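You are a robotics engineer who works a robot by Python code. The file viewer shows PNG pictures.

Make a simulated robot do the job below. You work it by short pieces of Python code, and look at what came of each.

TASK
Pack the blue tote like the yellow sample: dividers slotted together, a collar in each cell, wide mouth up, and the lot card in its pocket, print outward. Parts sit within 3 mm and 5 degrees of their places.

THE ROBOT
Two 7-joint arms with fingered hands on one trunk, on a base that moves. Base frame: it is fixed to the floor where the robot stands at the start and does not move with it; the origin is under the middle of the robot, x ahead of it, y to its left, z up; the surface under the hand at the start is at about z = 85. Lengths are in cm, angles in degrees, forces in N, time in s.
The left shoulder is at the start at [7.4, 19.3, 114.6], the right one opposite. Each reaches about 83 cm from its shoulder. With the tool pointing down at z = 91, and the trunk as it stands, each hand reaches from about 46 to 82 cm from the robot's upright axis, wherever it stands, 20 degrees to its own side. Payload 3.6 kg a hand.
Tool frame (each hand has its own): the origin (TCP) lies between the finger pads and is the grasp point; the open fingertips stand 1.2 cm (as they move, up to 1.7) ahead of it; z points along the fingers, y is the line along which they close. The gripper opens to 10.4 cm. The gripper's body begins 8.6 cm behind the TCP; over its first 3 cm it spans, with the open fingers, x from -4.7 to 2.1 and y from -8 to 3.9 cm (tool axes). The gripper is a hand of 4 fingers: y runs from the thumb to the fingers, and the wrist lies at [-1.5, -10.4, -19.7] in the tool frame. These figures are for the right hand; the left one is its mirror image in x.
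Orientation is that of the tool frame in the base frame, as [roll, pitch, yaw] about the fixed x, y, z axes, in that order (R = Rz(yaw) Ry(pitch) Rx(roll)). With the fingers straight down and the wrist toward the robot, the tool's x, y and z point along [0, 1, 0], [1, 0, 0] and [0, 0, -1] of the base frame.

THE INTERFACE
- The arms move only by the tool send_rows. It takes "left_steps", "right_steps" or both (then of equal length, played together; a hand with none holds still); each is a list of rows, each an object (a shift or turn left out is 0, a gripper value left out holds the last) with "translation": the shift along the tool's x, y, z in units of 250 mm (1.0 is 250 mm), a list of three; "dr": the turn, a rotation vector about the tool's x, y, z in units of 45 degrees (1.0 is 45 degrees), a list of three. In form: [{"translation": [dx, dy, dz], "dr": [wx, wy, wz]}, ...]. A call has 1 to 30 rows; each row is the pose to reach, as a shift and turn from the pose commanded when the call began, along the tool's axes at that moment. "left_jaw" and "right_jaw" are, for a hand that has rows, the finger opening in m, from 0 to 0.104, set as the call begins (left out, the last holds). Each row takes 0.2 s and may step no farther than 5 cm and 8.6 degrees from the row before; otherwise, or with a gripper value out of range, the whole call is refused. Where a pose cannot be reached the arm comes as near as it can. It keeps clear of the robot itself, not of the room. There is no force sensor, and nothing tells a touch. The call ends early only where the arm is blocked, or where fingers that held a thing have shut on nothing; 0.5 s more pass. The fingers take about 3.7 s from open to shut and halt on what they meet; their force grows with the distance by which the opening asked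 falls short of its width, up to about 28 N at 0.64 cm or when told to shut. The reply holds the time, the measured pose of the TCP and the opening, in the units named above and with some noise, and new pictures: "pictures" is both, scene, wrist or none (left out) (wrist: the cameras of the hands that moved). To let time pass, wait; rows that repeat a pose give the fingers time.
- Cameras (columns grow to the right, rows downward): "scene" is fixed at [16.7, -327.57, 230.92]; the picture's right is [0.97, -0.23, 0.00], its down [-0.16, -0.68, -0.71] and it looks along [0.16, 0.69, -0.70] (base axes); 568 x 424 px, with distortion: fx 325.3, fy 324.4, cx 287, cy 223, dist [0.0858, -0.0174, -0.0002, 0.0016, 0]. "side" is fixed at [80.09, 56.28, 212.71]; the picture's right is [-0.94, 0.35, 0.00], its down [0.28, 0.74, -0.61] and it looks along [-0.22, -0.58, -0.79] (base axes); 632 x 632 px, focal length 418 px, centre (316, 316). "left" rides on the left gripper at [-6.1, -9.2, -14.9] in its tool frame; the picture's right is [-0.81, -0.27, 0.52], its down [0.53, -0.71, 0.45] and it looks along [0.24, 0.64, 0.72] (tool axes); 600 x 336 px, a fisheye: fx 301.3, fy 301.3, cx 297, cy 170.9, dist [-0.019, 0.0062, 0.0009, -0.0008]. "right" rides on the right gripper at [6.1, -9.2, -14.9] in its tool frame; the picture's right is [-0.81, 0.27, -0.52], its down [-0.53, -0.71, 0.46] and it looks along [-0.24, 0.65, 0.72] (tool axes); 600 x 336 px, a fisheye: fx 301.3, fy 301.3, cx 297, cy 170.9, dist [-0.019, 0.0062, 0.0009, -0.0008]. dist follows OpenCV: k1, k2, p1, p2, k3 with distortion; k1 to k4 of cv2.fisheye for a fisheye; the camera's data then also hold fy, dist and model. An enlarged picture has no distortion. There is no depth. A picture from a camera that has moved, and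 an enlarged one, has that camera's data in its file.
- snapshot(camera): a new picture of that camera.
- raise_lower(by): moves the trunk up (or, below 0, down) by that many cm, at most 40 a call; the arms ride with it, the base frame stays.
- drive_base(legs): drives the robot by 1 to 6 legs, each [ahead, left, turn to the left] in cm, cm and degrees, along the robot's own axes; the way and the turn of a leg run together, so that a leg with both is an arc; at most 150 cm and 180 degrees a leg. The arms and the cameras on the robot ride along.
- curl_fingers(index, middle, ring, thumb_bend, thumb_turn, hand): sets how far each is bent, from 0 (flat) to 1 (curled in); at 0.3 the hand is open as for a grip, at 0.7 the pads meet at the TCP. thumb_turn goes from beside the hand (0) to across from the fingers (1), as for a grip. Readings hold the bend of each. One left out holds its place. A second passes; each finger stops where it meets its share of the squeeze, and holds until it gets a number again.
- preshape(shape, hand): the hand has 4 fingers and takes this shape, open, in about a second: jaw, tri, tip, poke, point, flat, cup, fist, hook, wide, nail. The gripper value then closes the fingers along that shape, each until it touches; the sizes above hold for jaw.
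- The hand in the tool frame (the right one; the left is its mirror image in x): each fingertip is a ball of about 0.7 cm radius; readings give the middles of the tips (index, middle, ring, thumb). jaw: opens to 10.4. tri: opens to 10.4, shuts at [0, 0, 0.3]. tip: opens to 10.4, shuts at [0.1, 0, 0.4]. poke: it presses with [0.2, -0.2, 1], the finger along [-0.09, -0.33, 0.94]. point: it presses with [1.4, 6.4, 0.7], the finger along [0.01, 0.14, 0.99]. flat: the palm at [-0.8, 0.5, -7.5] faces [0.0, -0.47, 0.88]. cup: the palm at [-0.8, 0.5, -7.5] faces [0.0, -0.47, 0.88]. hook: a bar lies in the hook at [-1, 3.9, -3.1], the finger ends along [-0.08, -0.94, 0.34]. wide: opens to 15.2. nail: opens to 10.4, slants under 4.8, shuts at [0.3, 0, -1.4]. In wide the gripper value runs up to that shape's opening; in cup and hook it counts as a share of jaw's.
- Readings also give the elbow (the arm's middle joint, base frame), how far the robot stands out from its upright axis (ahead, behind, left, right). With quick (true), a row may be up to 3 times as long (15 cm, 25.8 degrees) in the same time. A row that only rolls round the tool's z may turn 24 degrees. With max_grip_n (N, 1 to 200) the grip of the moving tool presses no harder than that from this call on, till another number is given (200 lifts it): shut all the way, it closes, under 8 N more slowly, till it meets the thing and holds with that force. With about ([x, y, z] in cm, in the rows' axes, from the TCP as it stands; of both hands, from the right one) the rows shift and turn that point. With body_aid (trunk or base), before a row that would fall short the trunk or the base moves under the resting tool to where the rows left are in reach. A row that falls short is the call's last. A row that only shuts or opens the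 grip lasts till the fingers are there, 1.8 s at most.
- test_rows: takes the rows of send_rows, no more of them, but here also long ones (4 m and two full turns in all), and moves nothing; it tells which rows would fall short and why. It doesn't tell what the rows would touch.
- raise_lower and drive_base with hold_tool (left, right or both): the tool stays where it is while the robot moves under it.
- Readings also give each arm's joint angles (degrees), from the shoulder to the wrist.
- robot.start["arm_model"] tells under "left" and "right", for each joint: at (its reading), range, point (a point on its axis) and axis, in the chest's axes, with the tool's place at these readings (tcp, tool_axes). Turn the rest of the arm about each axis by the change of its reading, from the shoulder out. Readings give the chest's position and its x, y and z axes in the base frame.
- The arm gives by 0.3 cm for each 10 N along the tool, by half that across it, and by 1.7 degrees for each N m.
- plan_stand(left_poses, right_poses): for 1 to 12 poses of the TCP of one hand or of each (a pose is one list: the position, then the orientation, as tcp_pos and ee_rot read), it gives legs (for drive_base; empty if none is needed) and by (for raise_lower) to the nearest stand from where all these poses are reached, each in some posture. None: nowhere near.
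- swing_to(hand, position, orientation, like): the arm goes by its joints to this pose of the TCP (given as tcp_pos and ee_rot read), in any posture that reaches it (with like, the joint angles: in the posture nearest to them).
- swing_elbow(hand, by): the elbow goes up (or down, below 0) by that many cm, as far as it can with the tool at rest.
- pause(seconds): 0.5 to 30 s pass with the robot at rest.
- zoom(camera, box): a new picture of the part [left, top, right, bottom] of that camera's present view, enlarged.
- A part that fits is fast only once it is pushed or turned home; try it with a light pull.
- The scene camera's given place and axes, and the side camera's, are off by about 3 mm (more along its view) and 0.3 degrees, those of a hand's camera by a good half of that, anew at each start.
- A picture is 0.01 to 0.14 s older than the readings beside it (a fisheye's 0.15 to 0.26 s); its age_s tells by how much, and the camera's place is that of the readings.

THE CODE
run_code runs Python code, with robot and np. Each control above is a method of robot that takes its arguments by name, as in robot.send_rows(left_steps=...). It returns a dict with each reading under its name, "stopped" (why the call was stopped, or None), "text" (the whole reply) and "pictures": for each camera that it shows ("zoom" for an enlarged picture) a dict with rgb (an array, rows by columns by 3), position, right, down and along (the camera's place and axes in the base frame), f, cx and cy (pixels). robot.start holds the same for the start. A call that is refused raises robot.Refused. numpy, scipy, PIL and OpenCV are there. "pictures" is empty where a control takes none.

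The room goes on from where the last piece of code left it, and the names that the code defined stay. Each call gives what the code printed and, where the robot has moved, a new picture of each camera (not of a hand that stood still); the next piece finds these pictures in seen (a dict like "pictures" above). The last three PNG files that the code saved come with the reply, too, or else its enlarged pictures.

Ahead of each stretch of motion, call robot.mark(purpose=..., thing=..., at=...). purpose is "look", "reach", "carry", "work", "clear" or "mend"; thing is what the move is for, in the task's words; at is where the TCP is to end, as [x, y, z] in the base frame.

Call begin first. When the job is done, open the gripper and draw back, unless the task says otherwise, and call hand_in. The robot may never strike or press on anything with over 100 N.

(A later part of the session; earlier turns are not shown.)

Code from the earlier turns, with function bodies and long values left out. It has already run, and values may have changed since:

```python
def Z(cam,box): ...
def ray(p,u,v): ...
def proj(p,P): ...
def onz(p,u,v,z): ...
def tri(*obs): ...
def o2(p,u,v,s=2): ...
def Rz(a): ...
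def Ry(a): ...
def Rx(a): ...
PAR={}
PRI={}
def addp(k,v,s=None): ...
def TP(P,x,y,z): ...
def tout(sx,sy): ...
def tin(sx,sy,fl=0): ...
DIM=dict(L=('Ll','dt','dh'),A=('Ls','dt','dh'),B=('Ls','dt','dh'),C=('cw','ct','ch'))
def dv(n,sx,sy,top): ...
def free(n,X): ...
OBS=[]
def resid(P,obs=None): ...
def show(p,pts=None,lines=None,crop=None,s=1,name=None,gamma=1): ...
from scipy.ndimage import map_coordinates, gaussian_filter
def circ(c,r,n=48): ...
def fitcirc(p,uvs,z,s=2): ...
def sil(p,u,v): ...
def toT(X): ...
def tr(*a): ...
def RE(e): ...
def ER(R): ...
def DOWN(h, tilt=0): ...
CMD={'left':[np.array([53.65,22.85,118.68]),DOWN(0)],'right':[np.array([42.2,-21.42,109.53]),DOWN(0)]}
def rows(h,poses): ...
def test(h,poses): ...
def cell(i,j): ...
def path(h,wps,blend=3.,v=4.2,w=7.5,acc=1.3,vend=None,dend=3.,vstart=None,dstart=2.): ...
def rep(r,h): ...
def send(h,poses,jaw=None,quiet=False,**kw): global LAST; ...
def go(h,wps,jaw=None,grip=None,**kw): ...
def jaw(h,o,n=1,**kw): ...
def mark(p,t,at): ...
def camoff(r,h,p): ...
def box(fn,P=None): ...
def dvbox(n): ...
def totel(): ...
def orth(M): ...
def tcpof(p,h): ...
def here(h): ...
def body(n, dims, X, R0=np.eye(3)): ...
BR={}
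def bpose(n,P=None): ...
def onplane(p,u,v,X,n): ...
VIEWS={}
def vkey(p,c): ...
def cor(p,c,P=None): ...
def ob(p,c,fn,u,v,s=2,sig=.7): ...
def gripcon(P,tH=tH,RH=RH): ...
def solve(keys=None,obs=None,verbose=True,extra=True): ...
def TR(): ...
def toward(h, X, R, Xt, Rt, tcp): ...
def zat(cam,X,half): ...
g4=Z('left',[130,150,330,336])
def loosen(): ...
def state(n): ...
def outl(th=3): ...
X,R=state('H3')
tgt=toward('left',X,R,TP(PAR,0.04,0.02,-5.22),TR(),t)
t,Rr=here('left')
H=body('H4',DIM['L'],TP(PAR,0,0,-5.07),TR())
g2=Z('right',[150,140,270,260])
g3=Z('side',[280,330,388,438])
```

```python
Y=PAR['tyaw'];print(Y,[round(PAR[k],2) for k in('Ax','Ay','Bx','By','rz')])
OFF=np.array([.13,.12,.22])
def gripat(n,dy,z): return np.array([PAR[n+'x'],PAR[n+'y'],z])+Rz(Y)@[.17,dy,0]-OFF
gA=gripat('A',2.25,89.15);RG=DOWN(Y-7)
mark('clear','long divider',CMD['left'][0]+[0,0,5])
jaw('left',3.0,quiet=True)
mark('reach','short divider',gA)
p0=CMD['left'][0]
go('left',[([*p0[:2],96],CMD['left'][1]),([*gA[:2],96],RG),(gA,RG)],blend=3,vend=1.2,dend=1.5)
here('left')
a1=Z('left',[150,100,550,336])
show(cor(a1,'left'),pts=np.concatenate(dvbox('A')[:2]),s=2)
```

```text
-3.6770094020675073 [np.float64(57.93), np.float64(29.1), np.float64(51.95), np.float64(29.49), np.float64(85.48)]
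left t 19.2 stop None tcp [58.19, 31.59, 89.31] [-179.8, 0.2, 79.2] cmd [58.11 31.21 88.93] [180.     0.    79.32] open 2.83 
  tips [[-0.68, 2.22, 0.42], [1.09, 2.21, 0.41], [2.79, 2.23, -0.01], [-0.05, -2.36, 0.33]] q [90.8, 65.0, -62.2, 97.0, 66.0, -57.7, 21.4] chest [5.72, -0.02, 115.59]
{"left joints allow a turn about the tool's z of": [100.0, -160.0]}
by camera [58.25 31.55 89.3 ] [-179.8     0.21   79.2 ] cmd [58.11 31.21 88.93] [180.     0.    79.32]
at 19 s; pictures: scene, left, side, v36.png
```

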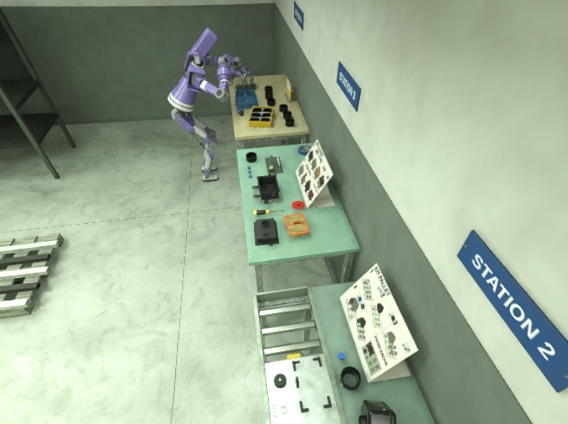

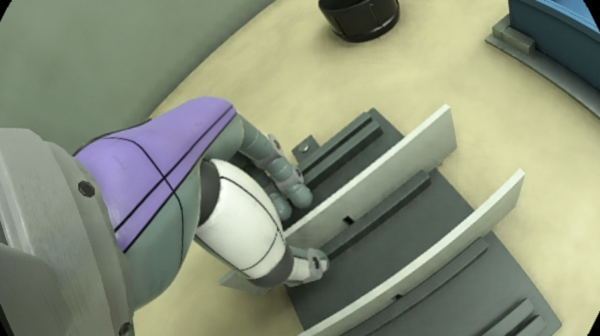

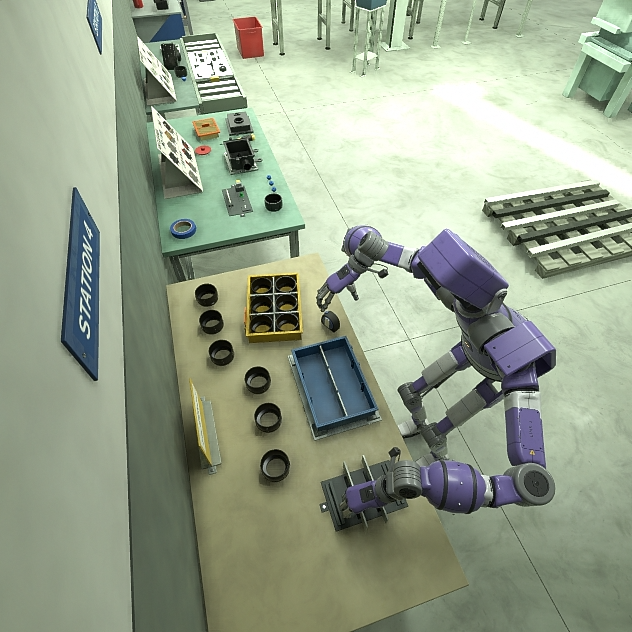

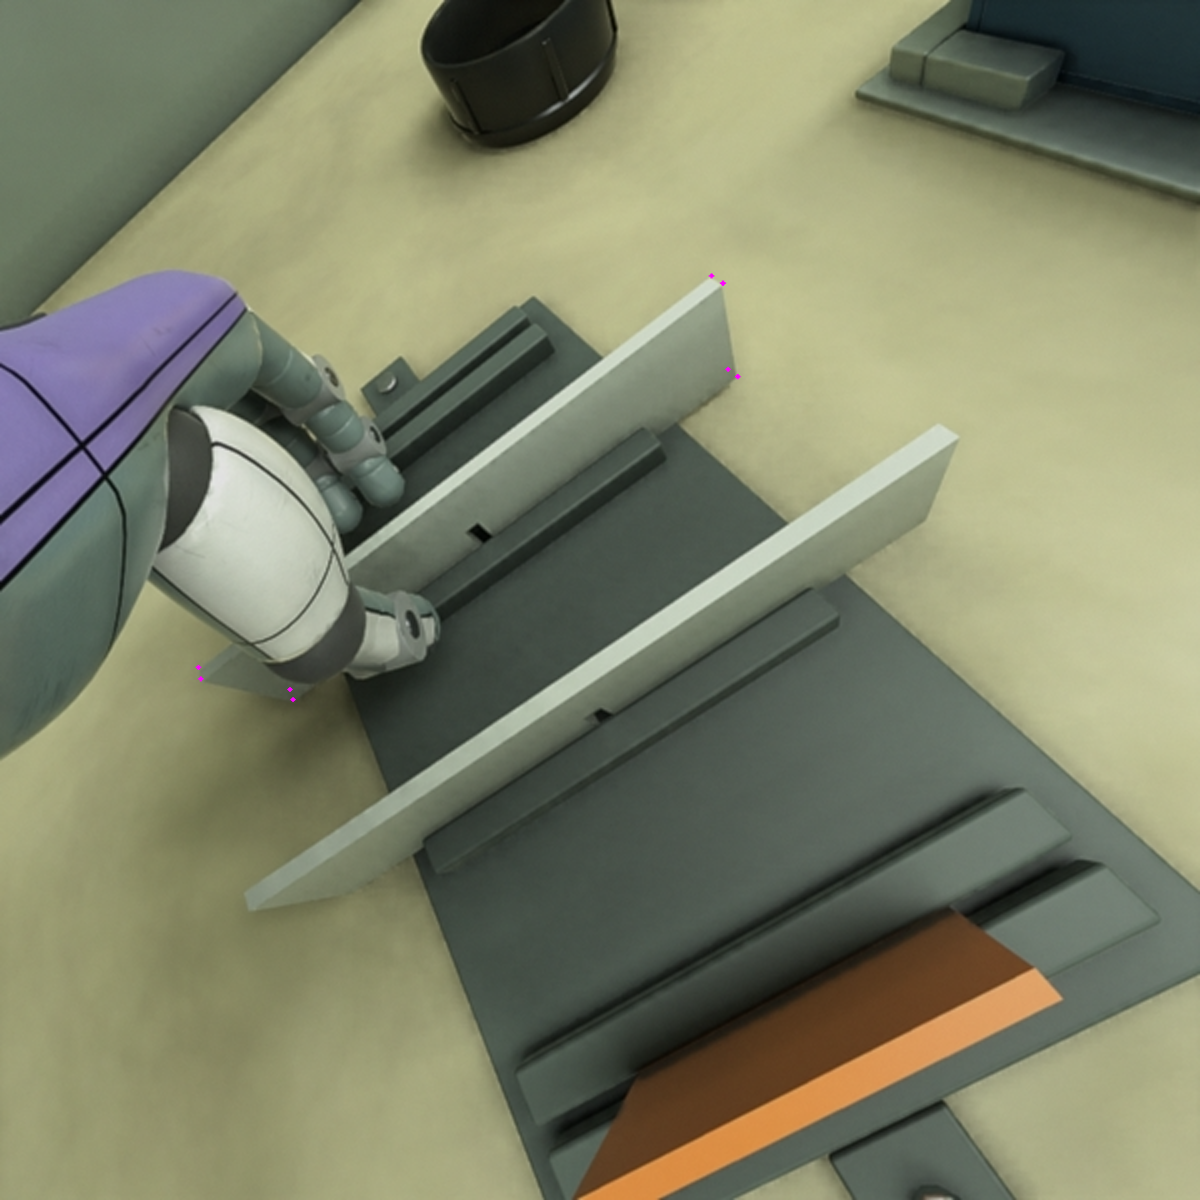

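```python
for fn,u,v in [(dv('A',1,-1,1),710,276),(dv('A',-1,-1,1),722,283),(dv('A',-1,-1,0),737,376),(dv('A',-1,1,1),201,679),(dv('B',1,-1,1),940,424),(dv('B',-1,-1,1),959,437),(dv('B',1,1,1),245,893),(dv('B',-1,1,1),250,912),(dv('C',1,-1,1),1033,967),(dv('C',-1,-1,1),1063,998)]: ob(a1,'left',fn,u,v)
sd=solve(verbose=False);outl();print({k:round(float(PAR[k]),2) for k in('Cx','Cy','Clean','ch','cw','ct','tx','ty','tz','tyaw')})
pA=TP(PAR,2.45,-4.72,0)+[-.15,-.45,0];RP=DOWN(Y-97.5)
W=[([*gA[:2],98],RG),([*pA[:2],98],RP),([*pA[:2],95.4],RP)]
r=robot.test_rows(left_steps=rows('left',W));print(r['text']);assert 'every row' in r['text']
jaw('left',0)
mark('carry','short divider',[*pA[:2],89.7])
go('left',W,blend=[2.5,1.5],vstart=1,dstart=1.5)
t,Rr=here('left')
g1=Z('left',[350,50,550,250]);g2=Z('right',[60,110,260,310]);g3=Z('side',[280,330,388,438]);g4=Z('left',[170,170,336,336])
for p,c in((g1,'left'),(g2,'right'),(g3,'side')): show(cor(p,c),pts=np.concatenate(totel()),s=2)
```

```text
code23:31: RuntimeWarning: invalid value encountered in sqrt
  PAR.update(zip(keys,x0+r.x)); C=np.linalg.pinv(r.jac.T@r.jac); sd=dict(zip(keys,np.sqrt(np.diag(C))))
rms 0.6192427952775386 max 2.189702713389709 17
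{'Cx': 45.79, 'Cy': 29.89, 'Clean': 0.19, 'ch': 6.12, 'cw': 7.03, 'ct': 0.32, 'tx': 50.15, 'ty': -6.42, 'tz': 90.99, 'tyaw': -3.67}
every row is in reach
left fingertips at the last pose, as now bent (base frame): [[51.1, -13.5, 95.2], [52.8, -13.9, 95.2], [54.5, -14.2, 95.6], [52.6, -9.1, 95.3]]
left t 21.0 stop None tcp [58.09, 31.46, 89.22] [-179.8, 0.2, 79.0] cmd [58.11 31.21 88.93] [180.     0.    79.32] open 0.0 
  tips [[-0.71, 0.67, 0.44], [1.27, 0.45, 0.41], [2.81, 0.29, 0.19], [-0.12, -0.67, 0.21]] q [90.8, 65.0, -62.2, 97.1, 66.0, -57.7, 21.4] chest [5.7, -0.04, 115.59]
{"left joints allow a turn about the tool's z of": [100.0, -160.0]}
left t 26.1 stop None tcp [52.24, -11.44, 95.64] [-180.0, -0.3, -11.1] cmd [ 52.15 -11.73  95.4 ] [180.     0.   -11.18] open 0.0 
  tips [[-0.64, 0.72, 0.55], [1.17, 0.54, 0.24], [2.83, 0.22, 0.11], [0.05, -0.64, 0.34]] q [106.6, 7.3, -66.1, 70.2, 94.5, -78.1, -43.0] chest [5.71, -0.02, 115.62]
{"left joints allow a turn about the tool's z of": [40.0, -130.0]}
by camera [ 52.32 -11.38  95.67] [179.97  -0.32 -11.11] cmd [ 52.15 -11.73  95.4 ] [180.     0.   -11.18]
at 26 s; pictures: scene, left, side, v37.png, v38.png, v39.png
```

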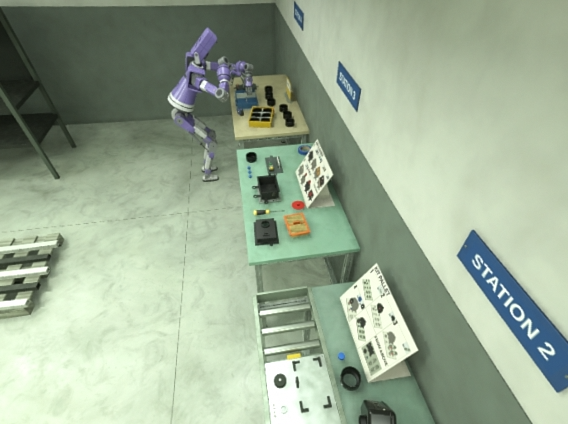

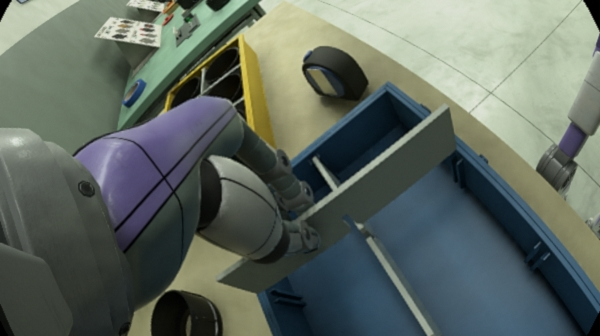

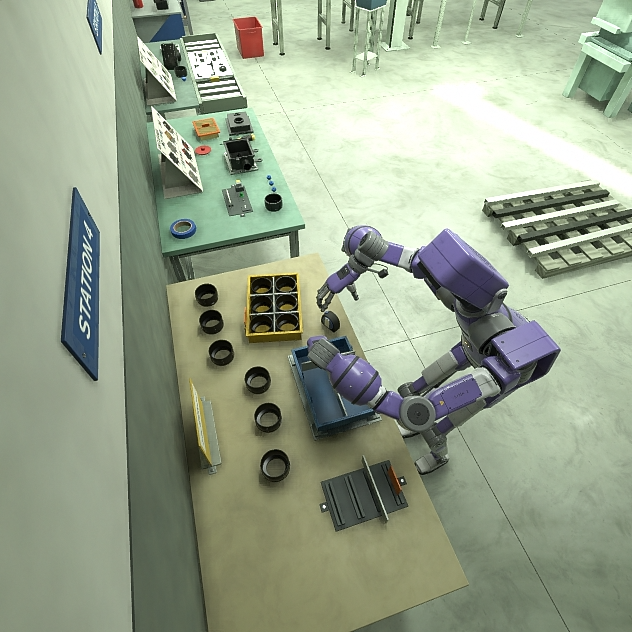

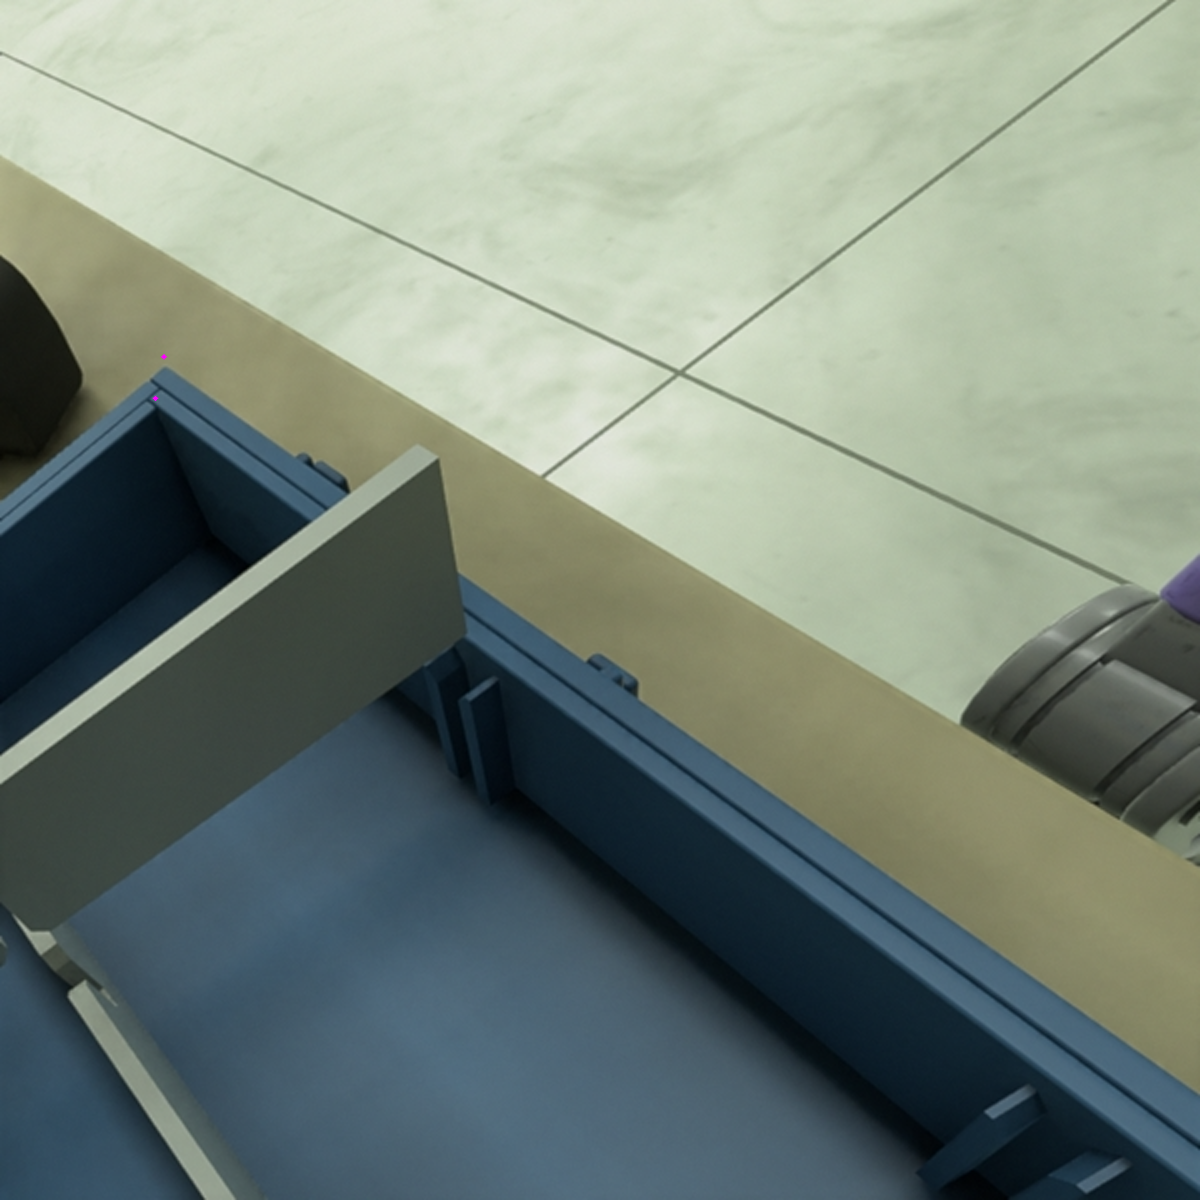

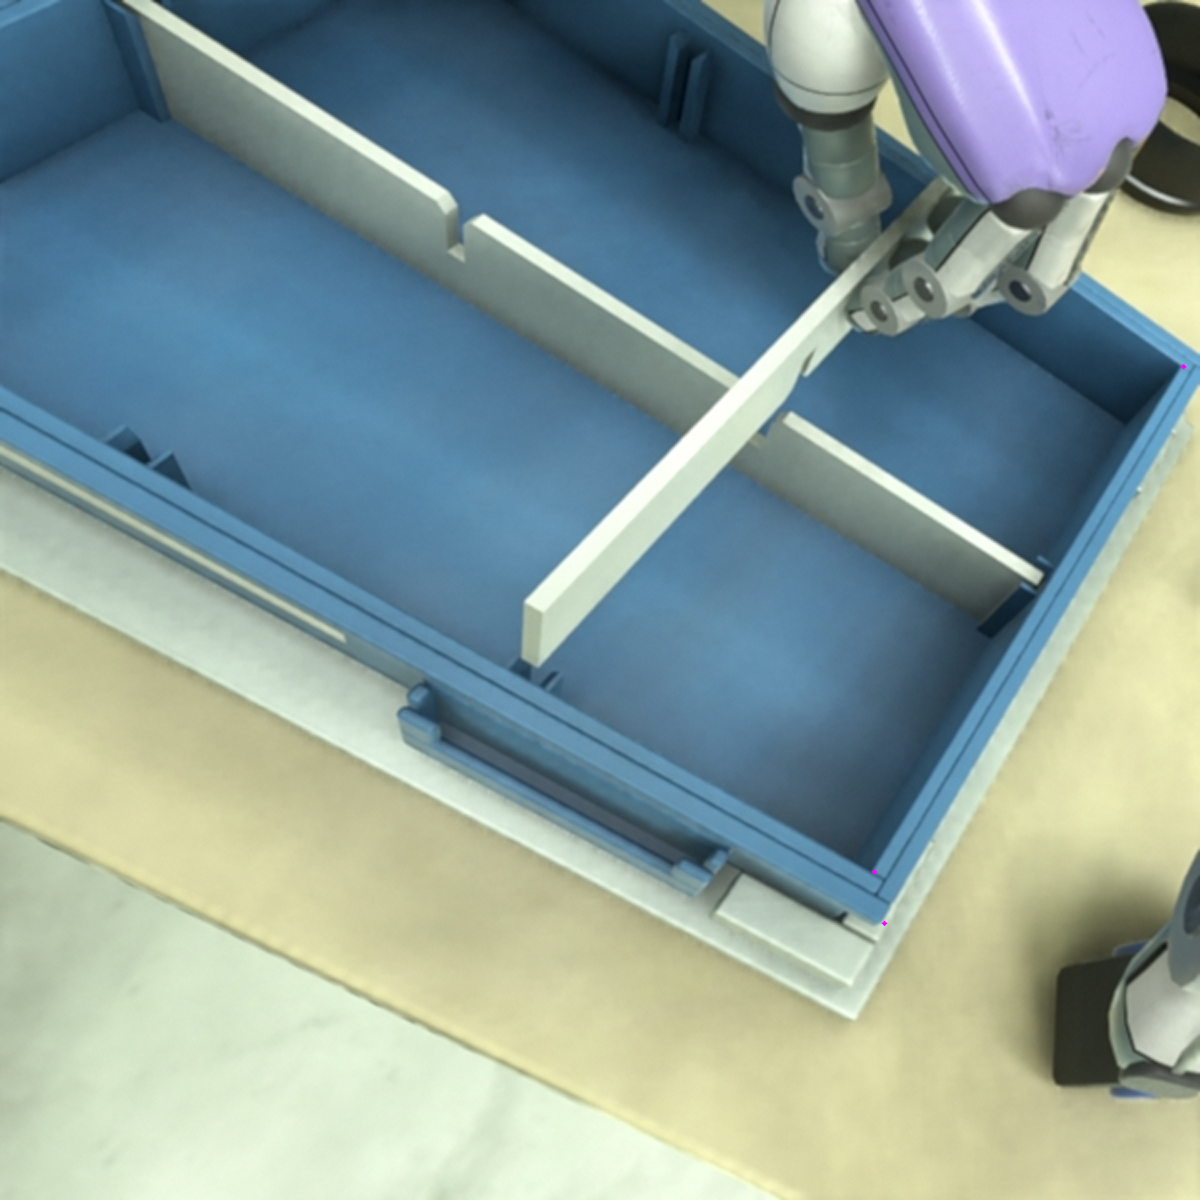

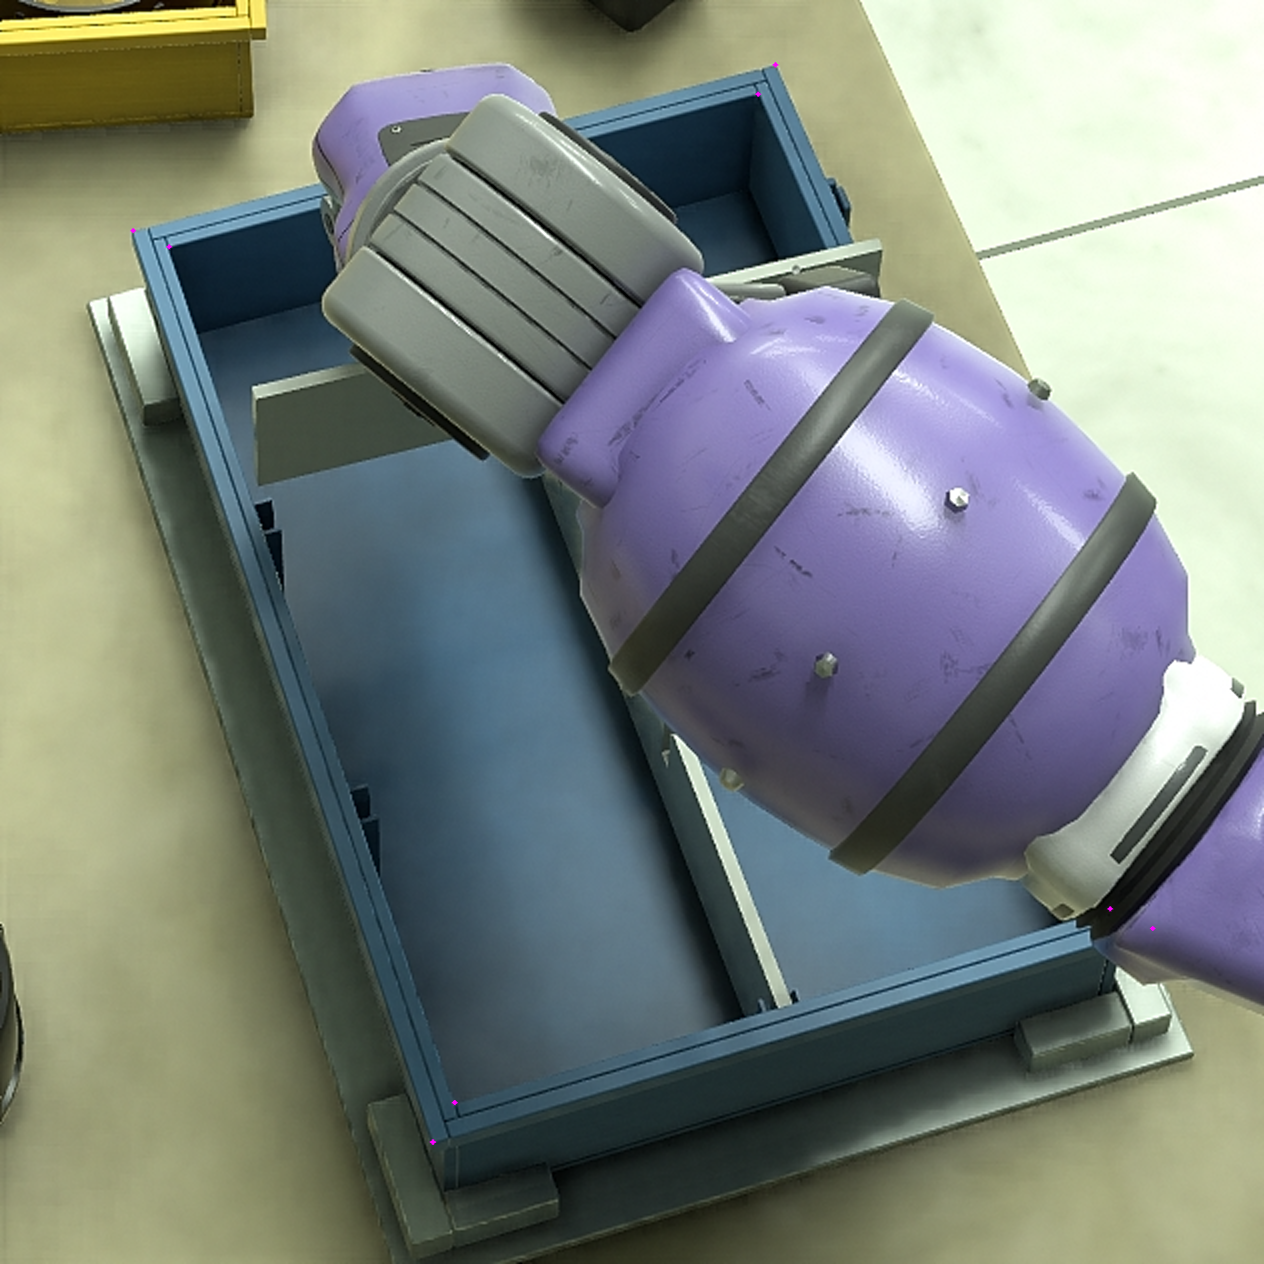

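```python
import warnings; warnings.filterwarnings('ignore')
PAR0=dict(PAR)
def vkey(p,c):
    if c not in('left','right'): return None
    k=(c,)+tuple(np.round(p['position'],2))+((p['stamp'],) if 'stamp' in p else ())
    if k not in VIEWS:
        VIEWS[k]=f'V{len(VIEWS)}'
        for i in range(3): addp(f'{VIEWS[k]}_t{i}',0,.1);addp(f'{VIEWS[k]}_r{i}',0,.2)
    return VIEWS[k]
def Z(cam,box):
    p=robot.zoom(camera=cam,box=[int(b) for b in box])['pictures']['zoom'];p['stamp']=LAST['time'];p['cam']=cam;return p
for p,c in((g1,'left'),(g2,'right'),(g3,'side'),(g4,'left')): p['stamp']=LAST['time'];p['cam']=c
def seg(f1,f2): return lambda P:np.array([f1(P),f2(P)])
def tote_edges(cam):
    E=[];c=[(1,1),(1,-1),(-1,-1),(-1,1),(1,1)];o=toT(cam)
    gr=lambda sx,sy:(lambda P:TP(P,sx*(P['ta']+.385),sy*(P['tb']+.385),-.02))
    for (a,b),(ax,sg) in zip(zip(c,c[1:]),((0,1),(1,-1),(0,-1),(1,1))):
        inside=sg*o[ax]<(PAR['ta'],PAR['tb'])[ax]
        E.append((seg(gr(*a),gr(*b)),'groove'))
        if inside: E.append((seg(tout(*a),tout(*b)),'blue'));E.append((seg(tin(*a),tin(*b)),'blue2'))
    return E
def plate_edges(n,cam):
    X,R=bpose(n);d=BR[n][1];hs=np.array([PAR[d[1]],PAR[d[0]],PAR[d[2]]])/2
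    o=R.T@(cam-X)-[0,0,hs[2]];E=[]
    for ax in range(3):
        i,j=[k for k in range(3) if k!=ax]
        for si in(-1,1):
            for sj in(-1,1):
                if si*o[i]>hs[i] or sj*o[j]>hs[j]:
                    a=np.zeros((2,3));a[:,i]=si*hs[i];a[:,j]=sj*hs[j];a[:,ax]=[-hs[ax],hs[ax]];a[:,2]+=hs[2]
                    E.append(((lambda P,a=a:(lambda XR:XR[0]+a@XR[1].T)(bpose(n,P))),'plate'))
    return E
def find_edges(p,E,w):
    q=cor(p,p['cam']);out=[]
    if 'sm' not in p: p['sm']=[gaussian_filter(p['rgb'][...,k].astype(float),.7) for k in range(3)]
    Hh,W=p['rgb'].shape[:2];off=np.arange(-w-2,w+2.01,.25)
    for fn,kind in E:
        X=fn(PAR)
        if ((X-q['position'])@q['along']).min()<1: continue
        a,b=proj(q,X);L=np.linalg.norm(b-a)
        if L<6: continue
        d=(b-a)/L;n=np.array([-d[1],d[0]]);s=np.arange(3,L-2.9,5.);C=a+s[:,None]*d
        C=C[(C[:,0]>w+4)&(C[:,0]<W-w-4)&(C[:,1]>w+4)&(C[:,1]<Hh-w-4)]
        if not len(C): continue
        G=C[:,None,None]+off[None,:,None,None]*n+np.array([-2,-1,0,1,2.])[None,None,:,None]*d-.5
        I=np.stack([map_coordinates(im,[G[...,1],G[...,0]],order=1).mean(2) for im in p['sm']],-1)
        blue=(I[...,2]>I[...,0]*1.25+4)
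        if kind=='groove':
            g=I.mean(-1);sc=(g[:,:-12]+g[:,12:])/2-g[:,6:-6];o2_=off[6:-6];th=2.5
        else:
            sc=np.linalg.norm(I[:,8:]-I[:,:-8],axis=-1);o2_=off[4:-4];th=10
        k=sc.argmax(1);m=(sc.max(1)>th)&(np.abs(o2_[k])<w);kk=np.searchsorted(off,o2_[k]);ii=np.arange(len(C))
        b1_,b2_=blue[ii,np.clip(kk-8,0,len(off)-1)],blue[ii,np.clip(kk+8,0,len(off)-1)]
        if kind in('groove','blue2'): m&=b1_&b2_
        if kind=='blue': m&=b1_^b2_
        if kind=='plate': m&=~(b1_&b2_)
        if m.sum()<max(1,.2*len(C)): continue
        e=o2_[k][m];sv=(C[m]-a)@d
        if len(e)>3:
            best=None
            for _ in range(40):
                i,j=np.random.choice(len(e),2,replace=False);inl=np.abs(e-(e[i]+(e[j]-e[i])*(sv-sv[i])/(sv[j]-sv[i])))<.6
                if best is None or inl.sum()>best.sum(): best=inl
            if best.sum()<.2*len(C): continue
        else: best=np.ones(len(e),bool)
        U=(C[m]+e[:,None]*n)[best]
        out.append((p,p['cam'],fn,U,.45*np.sqrt(max(len(U),2)/2)))
    return out
def lfit(pics,n=None,clicks=(),ws=(4,2.5,2),tote=True):
    keys=(['tx','ty','tyaw'] if tote else [])+([f'{n}{a}{i}' for a in'pw' for i in range(3)] if n else [])
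    for k,s in(('tx',.1),('ty',.1),('tyaw',.3)): PRI[k]=(PAR[k],s)
    for v in {vkey(p,p['cam']) for p in pics}-{None}: keys+=[f'{v}_{a}{i}' for a in'tr' for i in range(3)]
    ck=[(p,p['cam'],fn,np.array([u,v])/2,1.2) for p,fn,u,v in clicks]
    if ck:
        solve(keys,ck,False,False)
        if n: state(n)
    for w in ws:
        obs=[]
        for p in pics: obs+=find_edges(p,tote_edges(p['position'])+(plate_edges(n,p['position']) if n else []),w)
        sd=solve(keys,obs+ck,False,False)
    print(len(obs),'edges; tote',[round(float(PAR[k]),2) for k in('tx','ty','tyaw')])
    if n: print('sd',np.array([sd[f'{n}{a}{i}'] for a in'pw' for i in range(3)]));return state(n)
RS=lambda:TR()@Rz(-90)
H=body('A1',DIM['A'],TP(PAR,0,-4.72,.9),RS())
ck=[(g1,H(1,-1,1),418,444),(g1,H(-1,-1,1),439,458),(g1,H(-1,-1,0),465,637),(g1,tout(-1,-1),165,365),(g1,tin(-1,-1),156,407),
(g2,H(1,-1,1),542,610),(g2,H(-1,-1,1),524,600),(g2,H(-1,-1,0),521,657),(g2,H(1,-1,0),538,667),(g2,tout(-1,-1),882,921),(g2,tin(-1,-1),873,870),
(g3,H(1,1,1),252,387),(g3,H(-1,1,1),255,398),(g3,H(-1,1,0),259,486),(g3,H(1,-1,1),878,239),(g3,H(-1,-1,1),883,250),(g3,tout(1,-1),132,233),(g3,tout(-1,-1),776,67),(g3,tout(1,1),433,1142)]
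X,R=lfit([g1,g2,g3,g4],'A1',ck)
for p in(g1,g4): show(cor(p,'left'),pts=np.concatenate(box(H)[:2]+totel()),s=2)
```

```text
rms 0.4057641773528884 max 0.8903744415639874 13
A1 mid [ 0.03 -4.85  0.95] rot [  1.49   0.81 -90.71] ends [-9.14 -4.73  0.71] [ 9.21 -4.97  1.19]
rms 0.2979189568072879 max 2.36188333415117 10
rms 0.2824967213353475 max 2.720774941384371 9
rms 0.27074443363672385 max 2.6890203328143714 7
47 edges; tote [50.12, -6.39, -3.76]
sd [0.01 0.01 0.01 0.09 0.1  0.07]
A1 mid [ 0.06 -4.82  0.93] rot [  1.35   0.68 -90.55] ends [-9.12 -4.73  0.71] [ 9.23 -4.91  1.15]
at 26 s; pictures: v40.png, v41.png
```

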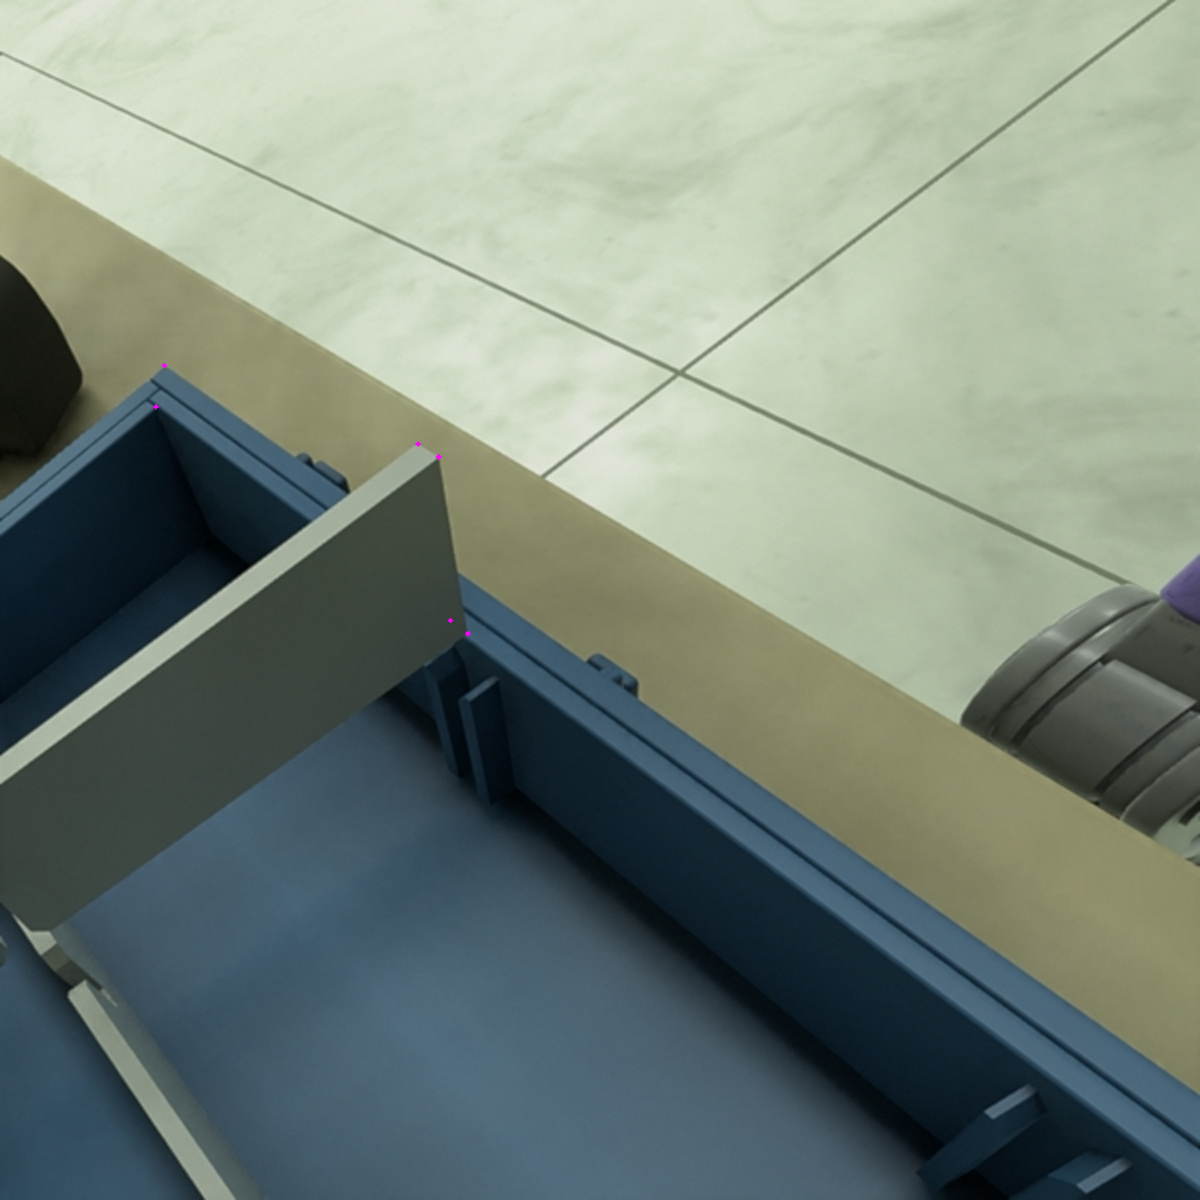

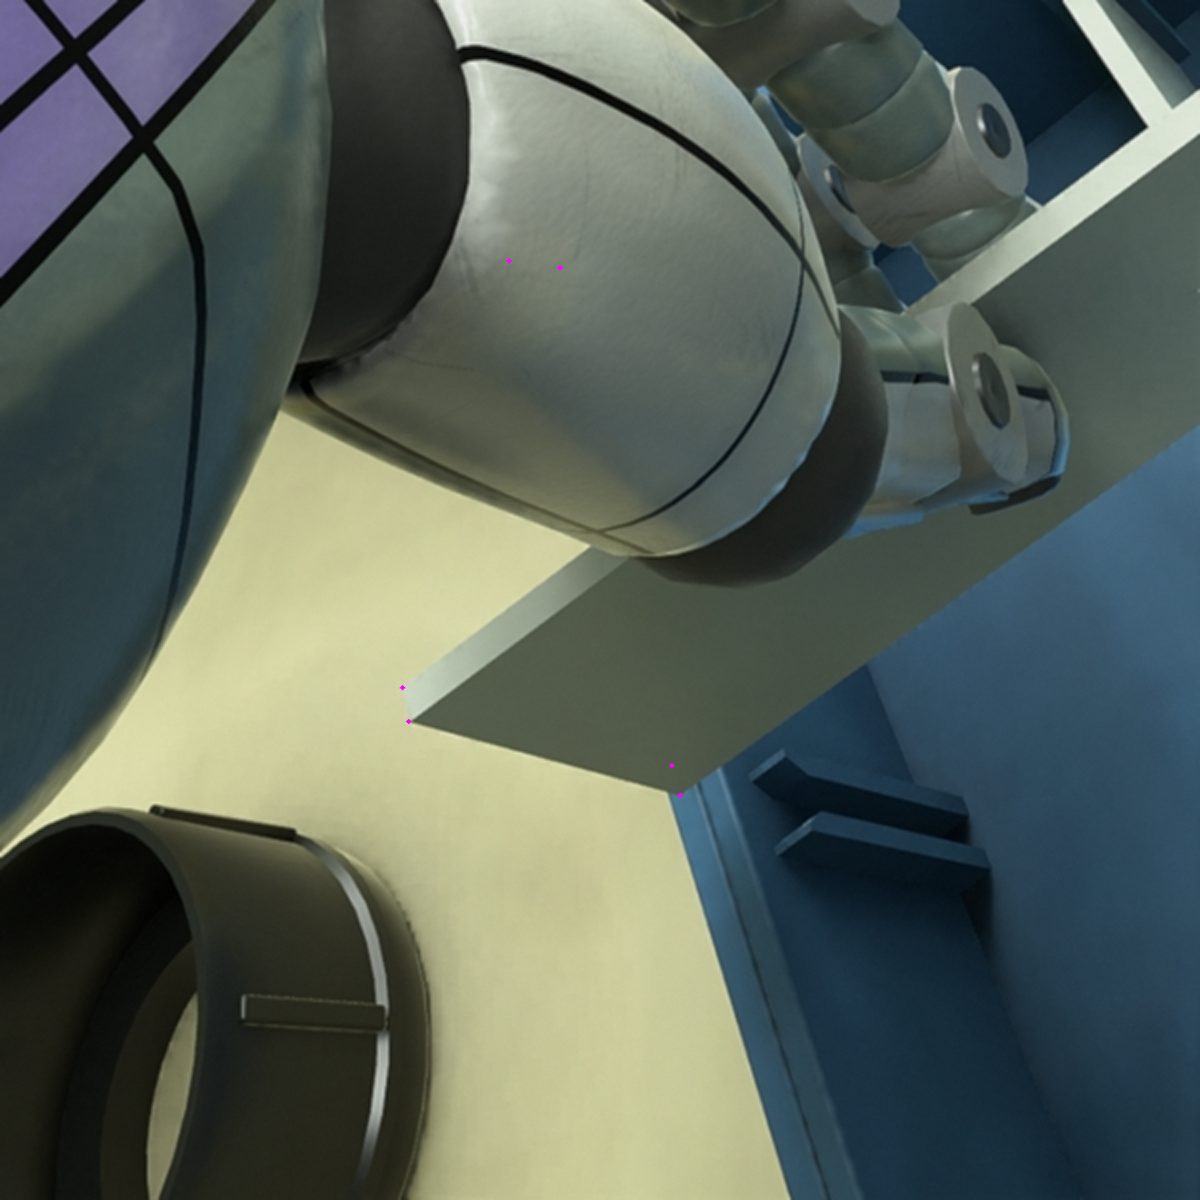

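```python
def pics_short(rb=[60,110,260,310]): return [Z('left',[350,50,550,250]),Z('right',rb),Z('side',[280,330,388,438]),Z('left',[170,170,336,336])]
def track(n,d,Xt,Rt,pics):
    H=body(n,DIM[d],Xt,Rt)
    for i in range(3): PRI[f'{n}p{i}']=(Xt[i],.4);PRI[f'{n}w{i}']=(0,2)
    X,R=lfit(pics,n,(),ws=(7,5,3.5,2.5,2));return H,X,R
Xt=TP(PAR,0,-4.72,.28)
mark('work','short divider',[*pA[:2],89.7])
go('left',[toward('left',X,R,Xt,RS(),t)],v=.6,w=2,acc=.5)
t,Rr=here('left');G=pics_short()
H,X,R=track('A2','A',Xt,RS(),G)
for p in G[:3]: show(cor(p,p['cam']),pts=np.concatenate(box(H)[:2]+totel()),s=1.5)
```

```text
left t 27.1 stop None tcp [52.23, -11.27, 94.89] [178.9, 1.2, -10.7] cmd [ 52.19 -11.57  94.69] [179.17   1.26 -10.63] open 0.0 
  tips [[-0.42, 0.78, 0.51], [1.17, 0.54, 0.24], [2.84, 0.17, -0.04], [0.01, -0.61, 0.3]] q [105.3, 7.6, -65.7, 69.5, 95.1, -78.0, -43.5] chest [5.73, -0.01, 115.62]
{"left joints allow a turn about the tool's z of": [40.0, -130.0]}
by camera [ 52.14 -11.33  94.95] [178.94   1.25 -10.73] cmd [ 52.19 -11.57  94.69] [179.17   1.26 -10.63]
rms 0.8771698085478925 max 13.650003614541903 14
rms 0.7146632978911848 max 6.867669477237717 11
rms 0.56075652757884 max 5.867958945158033 9
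rms 0.4277772861010955 max 3.1952461347234737 8
rms 0.3731672329713626 max 3.050961456971332 12
37 edges; tote [50.13, -6.44, -3.58]
sd [0.01 0.01 0.02 0.14 0.15 0.09]
A2 mid [-0.25 -4.79  0.1 ] rot [ -0.41   1.63 -88.07] ends [-9.42 -5.1   0.17] [ 8.92 -4.48  0.03]
at 27 s; pictures: scene, left, side, v42.png, v43.png, v44.png
```

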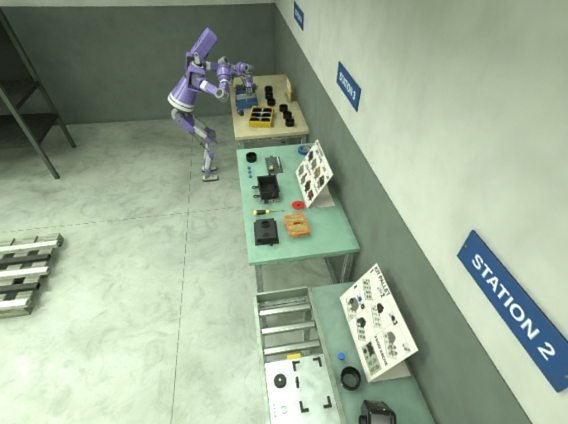

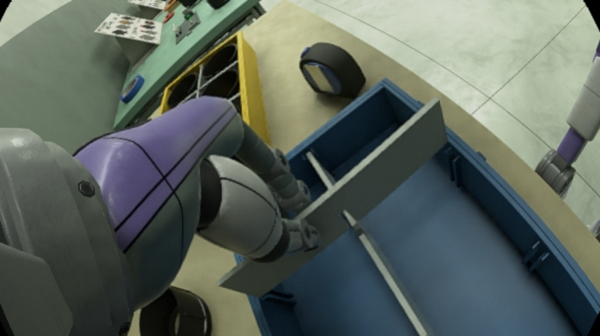

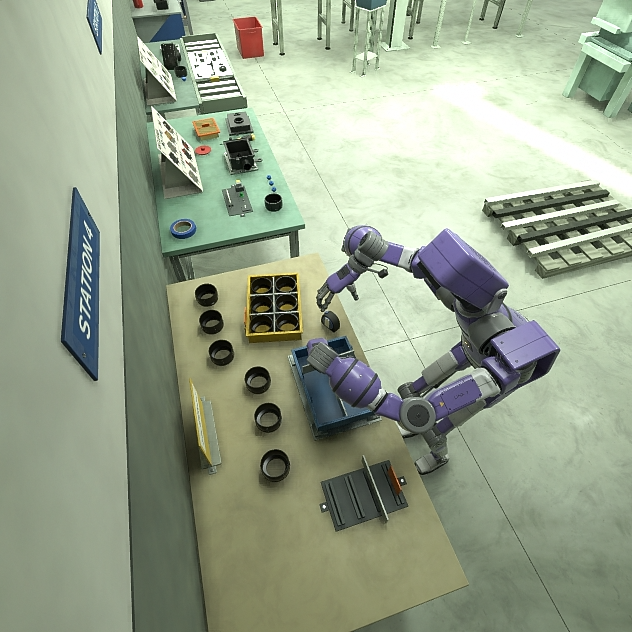

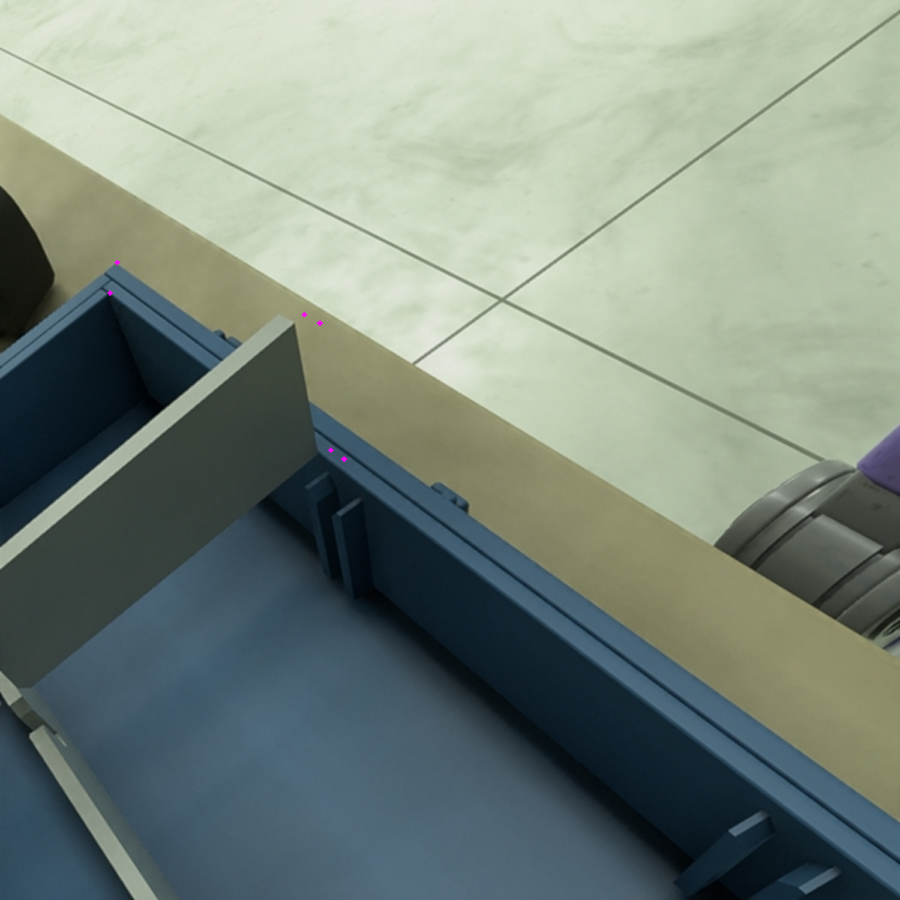

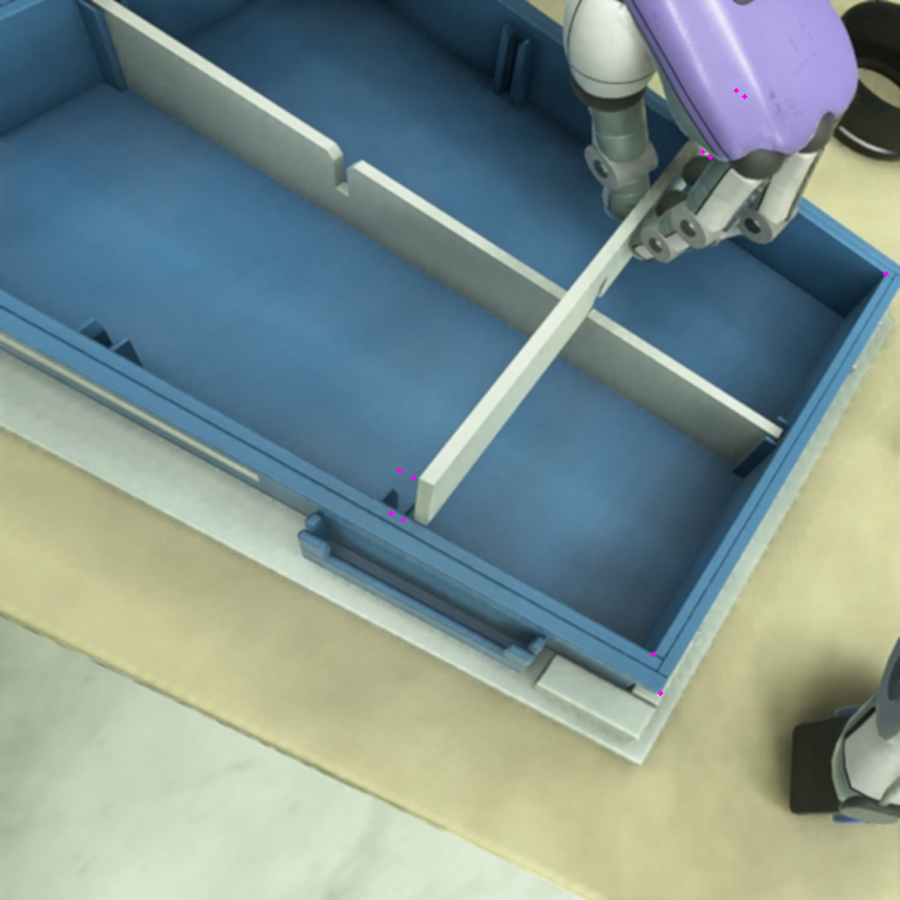

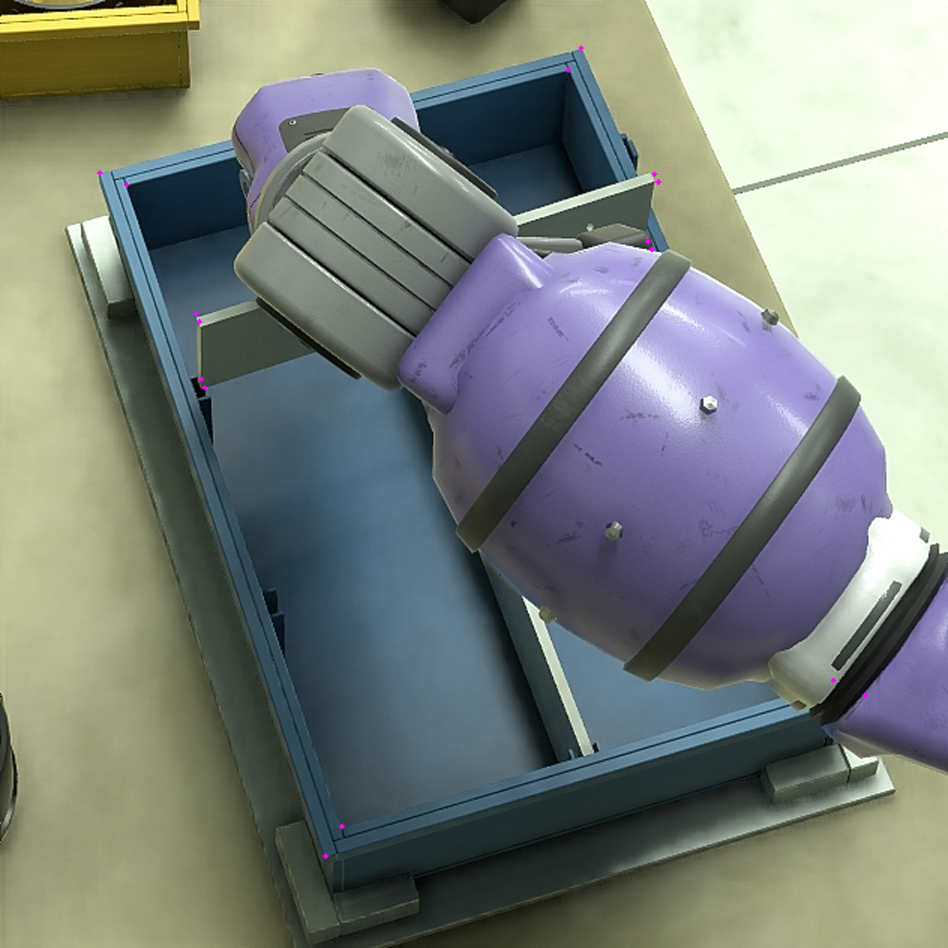

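```python
PAR.update(tx=50.12,ty=-6.39,tyaw=-3.76)
def resetv(G):
    for p in G:
        v=vkey(p,p['cam'])
        if v:
            for a in 'tr':
                for i in range(3): PAR[f'{v}_{a}{i}']=0.
resetv(G);k=2/1.5
ck=[(G[0],H(1,-1,1),280,314),(G[0],H(-1,-1,1),294,322),(G[0],H(-1,-1,0),318,452),(G[0],tout(-1,-1),118,264),(G[0],tin(-1,-1),111,294),
(G[1],H(1,-1,1),432,485),(G[1],H(-1,-1,1),419,478),(G[1],H(-1,-1,0),415,520),(G[1],H(1,-1,0),427,526),(G[1],tout(-1,-1),661.5,690.7),
(G[2],H(1,1,1),199,318),(G[2],H(-1,1,1),202,325),(G[2],H(-1,1,0),203,389),(G[2],H(1,-1,1),651,173),(G[2],H(-1,-1,1),655,180)]
X,R=lfit(G,'A2',[(p,f,u*k,v*k) for p,f,u,v in ck])
for p in (G[0],G[3]): show(cor(p,p['cam']),pts=np.concatenate(box(H)[:2]+totel()),s=2)
show(zat('right',t,35),s=1.5)
print(LAST['text'])
```

```text
rms 0.5215399571434354 max 1.8666006637209016 17
A2 mid [-0.13 -5.11  0.02] rot [  0.38  -0.36 -86.16] ends [-9.29 -5.72 -0.04] [ 9.03 -4.49  0.09]
rms 0.320856882962054 max 2.0062285242591793 12
rms 0.32471671290761556 max 2.391421554047953 9
rms 0.31797167507278207 max 2.3789088119216726 9
49 edges; tote [50.14, -6.39, -3.88]
sd [0.01 0.01 0.01 0.09 0.1  0.07]
A2 mid [-0.11 -5.    0.04] rot [  0.39  -0.26 -85.91] ends [-9.27 -5.65 -0.03] [ 9.04 -4.34  0.1 ]
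time: 27.1
left_tcp_pos: [52.23, -11.27, 94.89]
left_ee_rot: [178.9, 1.2, -10.7]
left_opening: 0.0
left_shape: jaw
left_bend: [0.68, 0.7, 0.71, 0.7, 1.0]
left_fingertips: [[-0.42, 0.78, 0.51], [1.17, 0.54, 0.24], [2.84, 0.17, -0.04], [0.01, -0.61, 0.3]]
left_joint angles: [105.3, 7.6, -65.7, 69.5, 95.1, -78.0, -43.5]
left_elbow: [37.81, 20.85, 108.21]
right_tcp_pos: [42.11, -21.48, 109.51]
right_ee_rot: [-180.0, 0.0, 90.0]
right_opening: 10.37
right_shape: jaw
right_bend: [0.3, 0.3, 0.3, 0.3, 0.97]
right_fingertips: [[0.65, 5.79, 0.27], [-1.16, 5.84, 0.39], [-2.76, 5.87, -0.02], [-0.01, -5.94, 0.19]]
right_joint angles: [99.6, 55.8, -29.8, 134.6, -105.9, 114.9, -120.8]
right_elbow: [25.84, -44.21, 110.61]
left joints allow a turn about the tool's z of: [40.0, -130.0]
trunk travel left (down, up): [-38.0, 15.6]
robot x, y, heading: [-0.2, 0.0, 0.1]
stands out: [61.5, 26.4, 28.3, 51.9]
chest position: [5.73, -0.01, 115.62]
chest axes: [[0.8682, 0.0, -0.4962], [0.0, 1.0, -0.0001], [0.4962, 0.0001, 0.8682]]
at 27 s; pictures: v45.png, v46.png, v47.png
```

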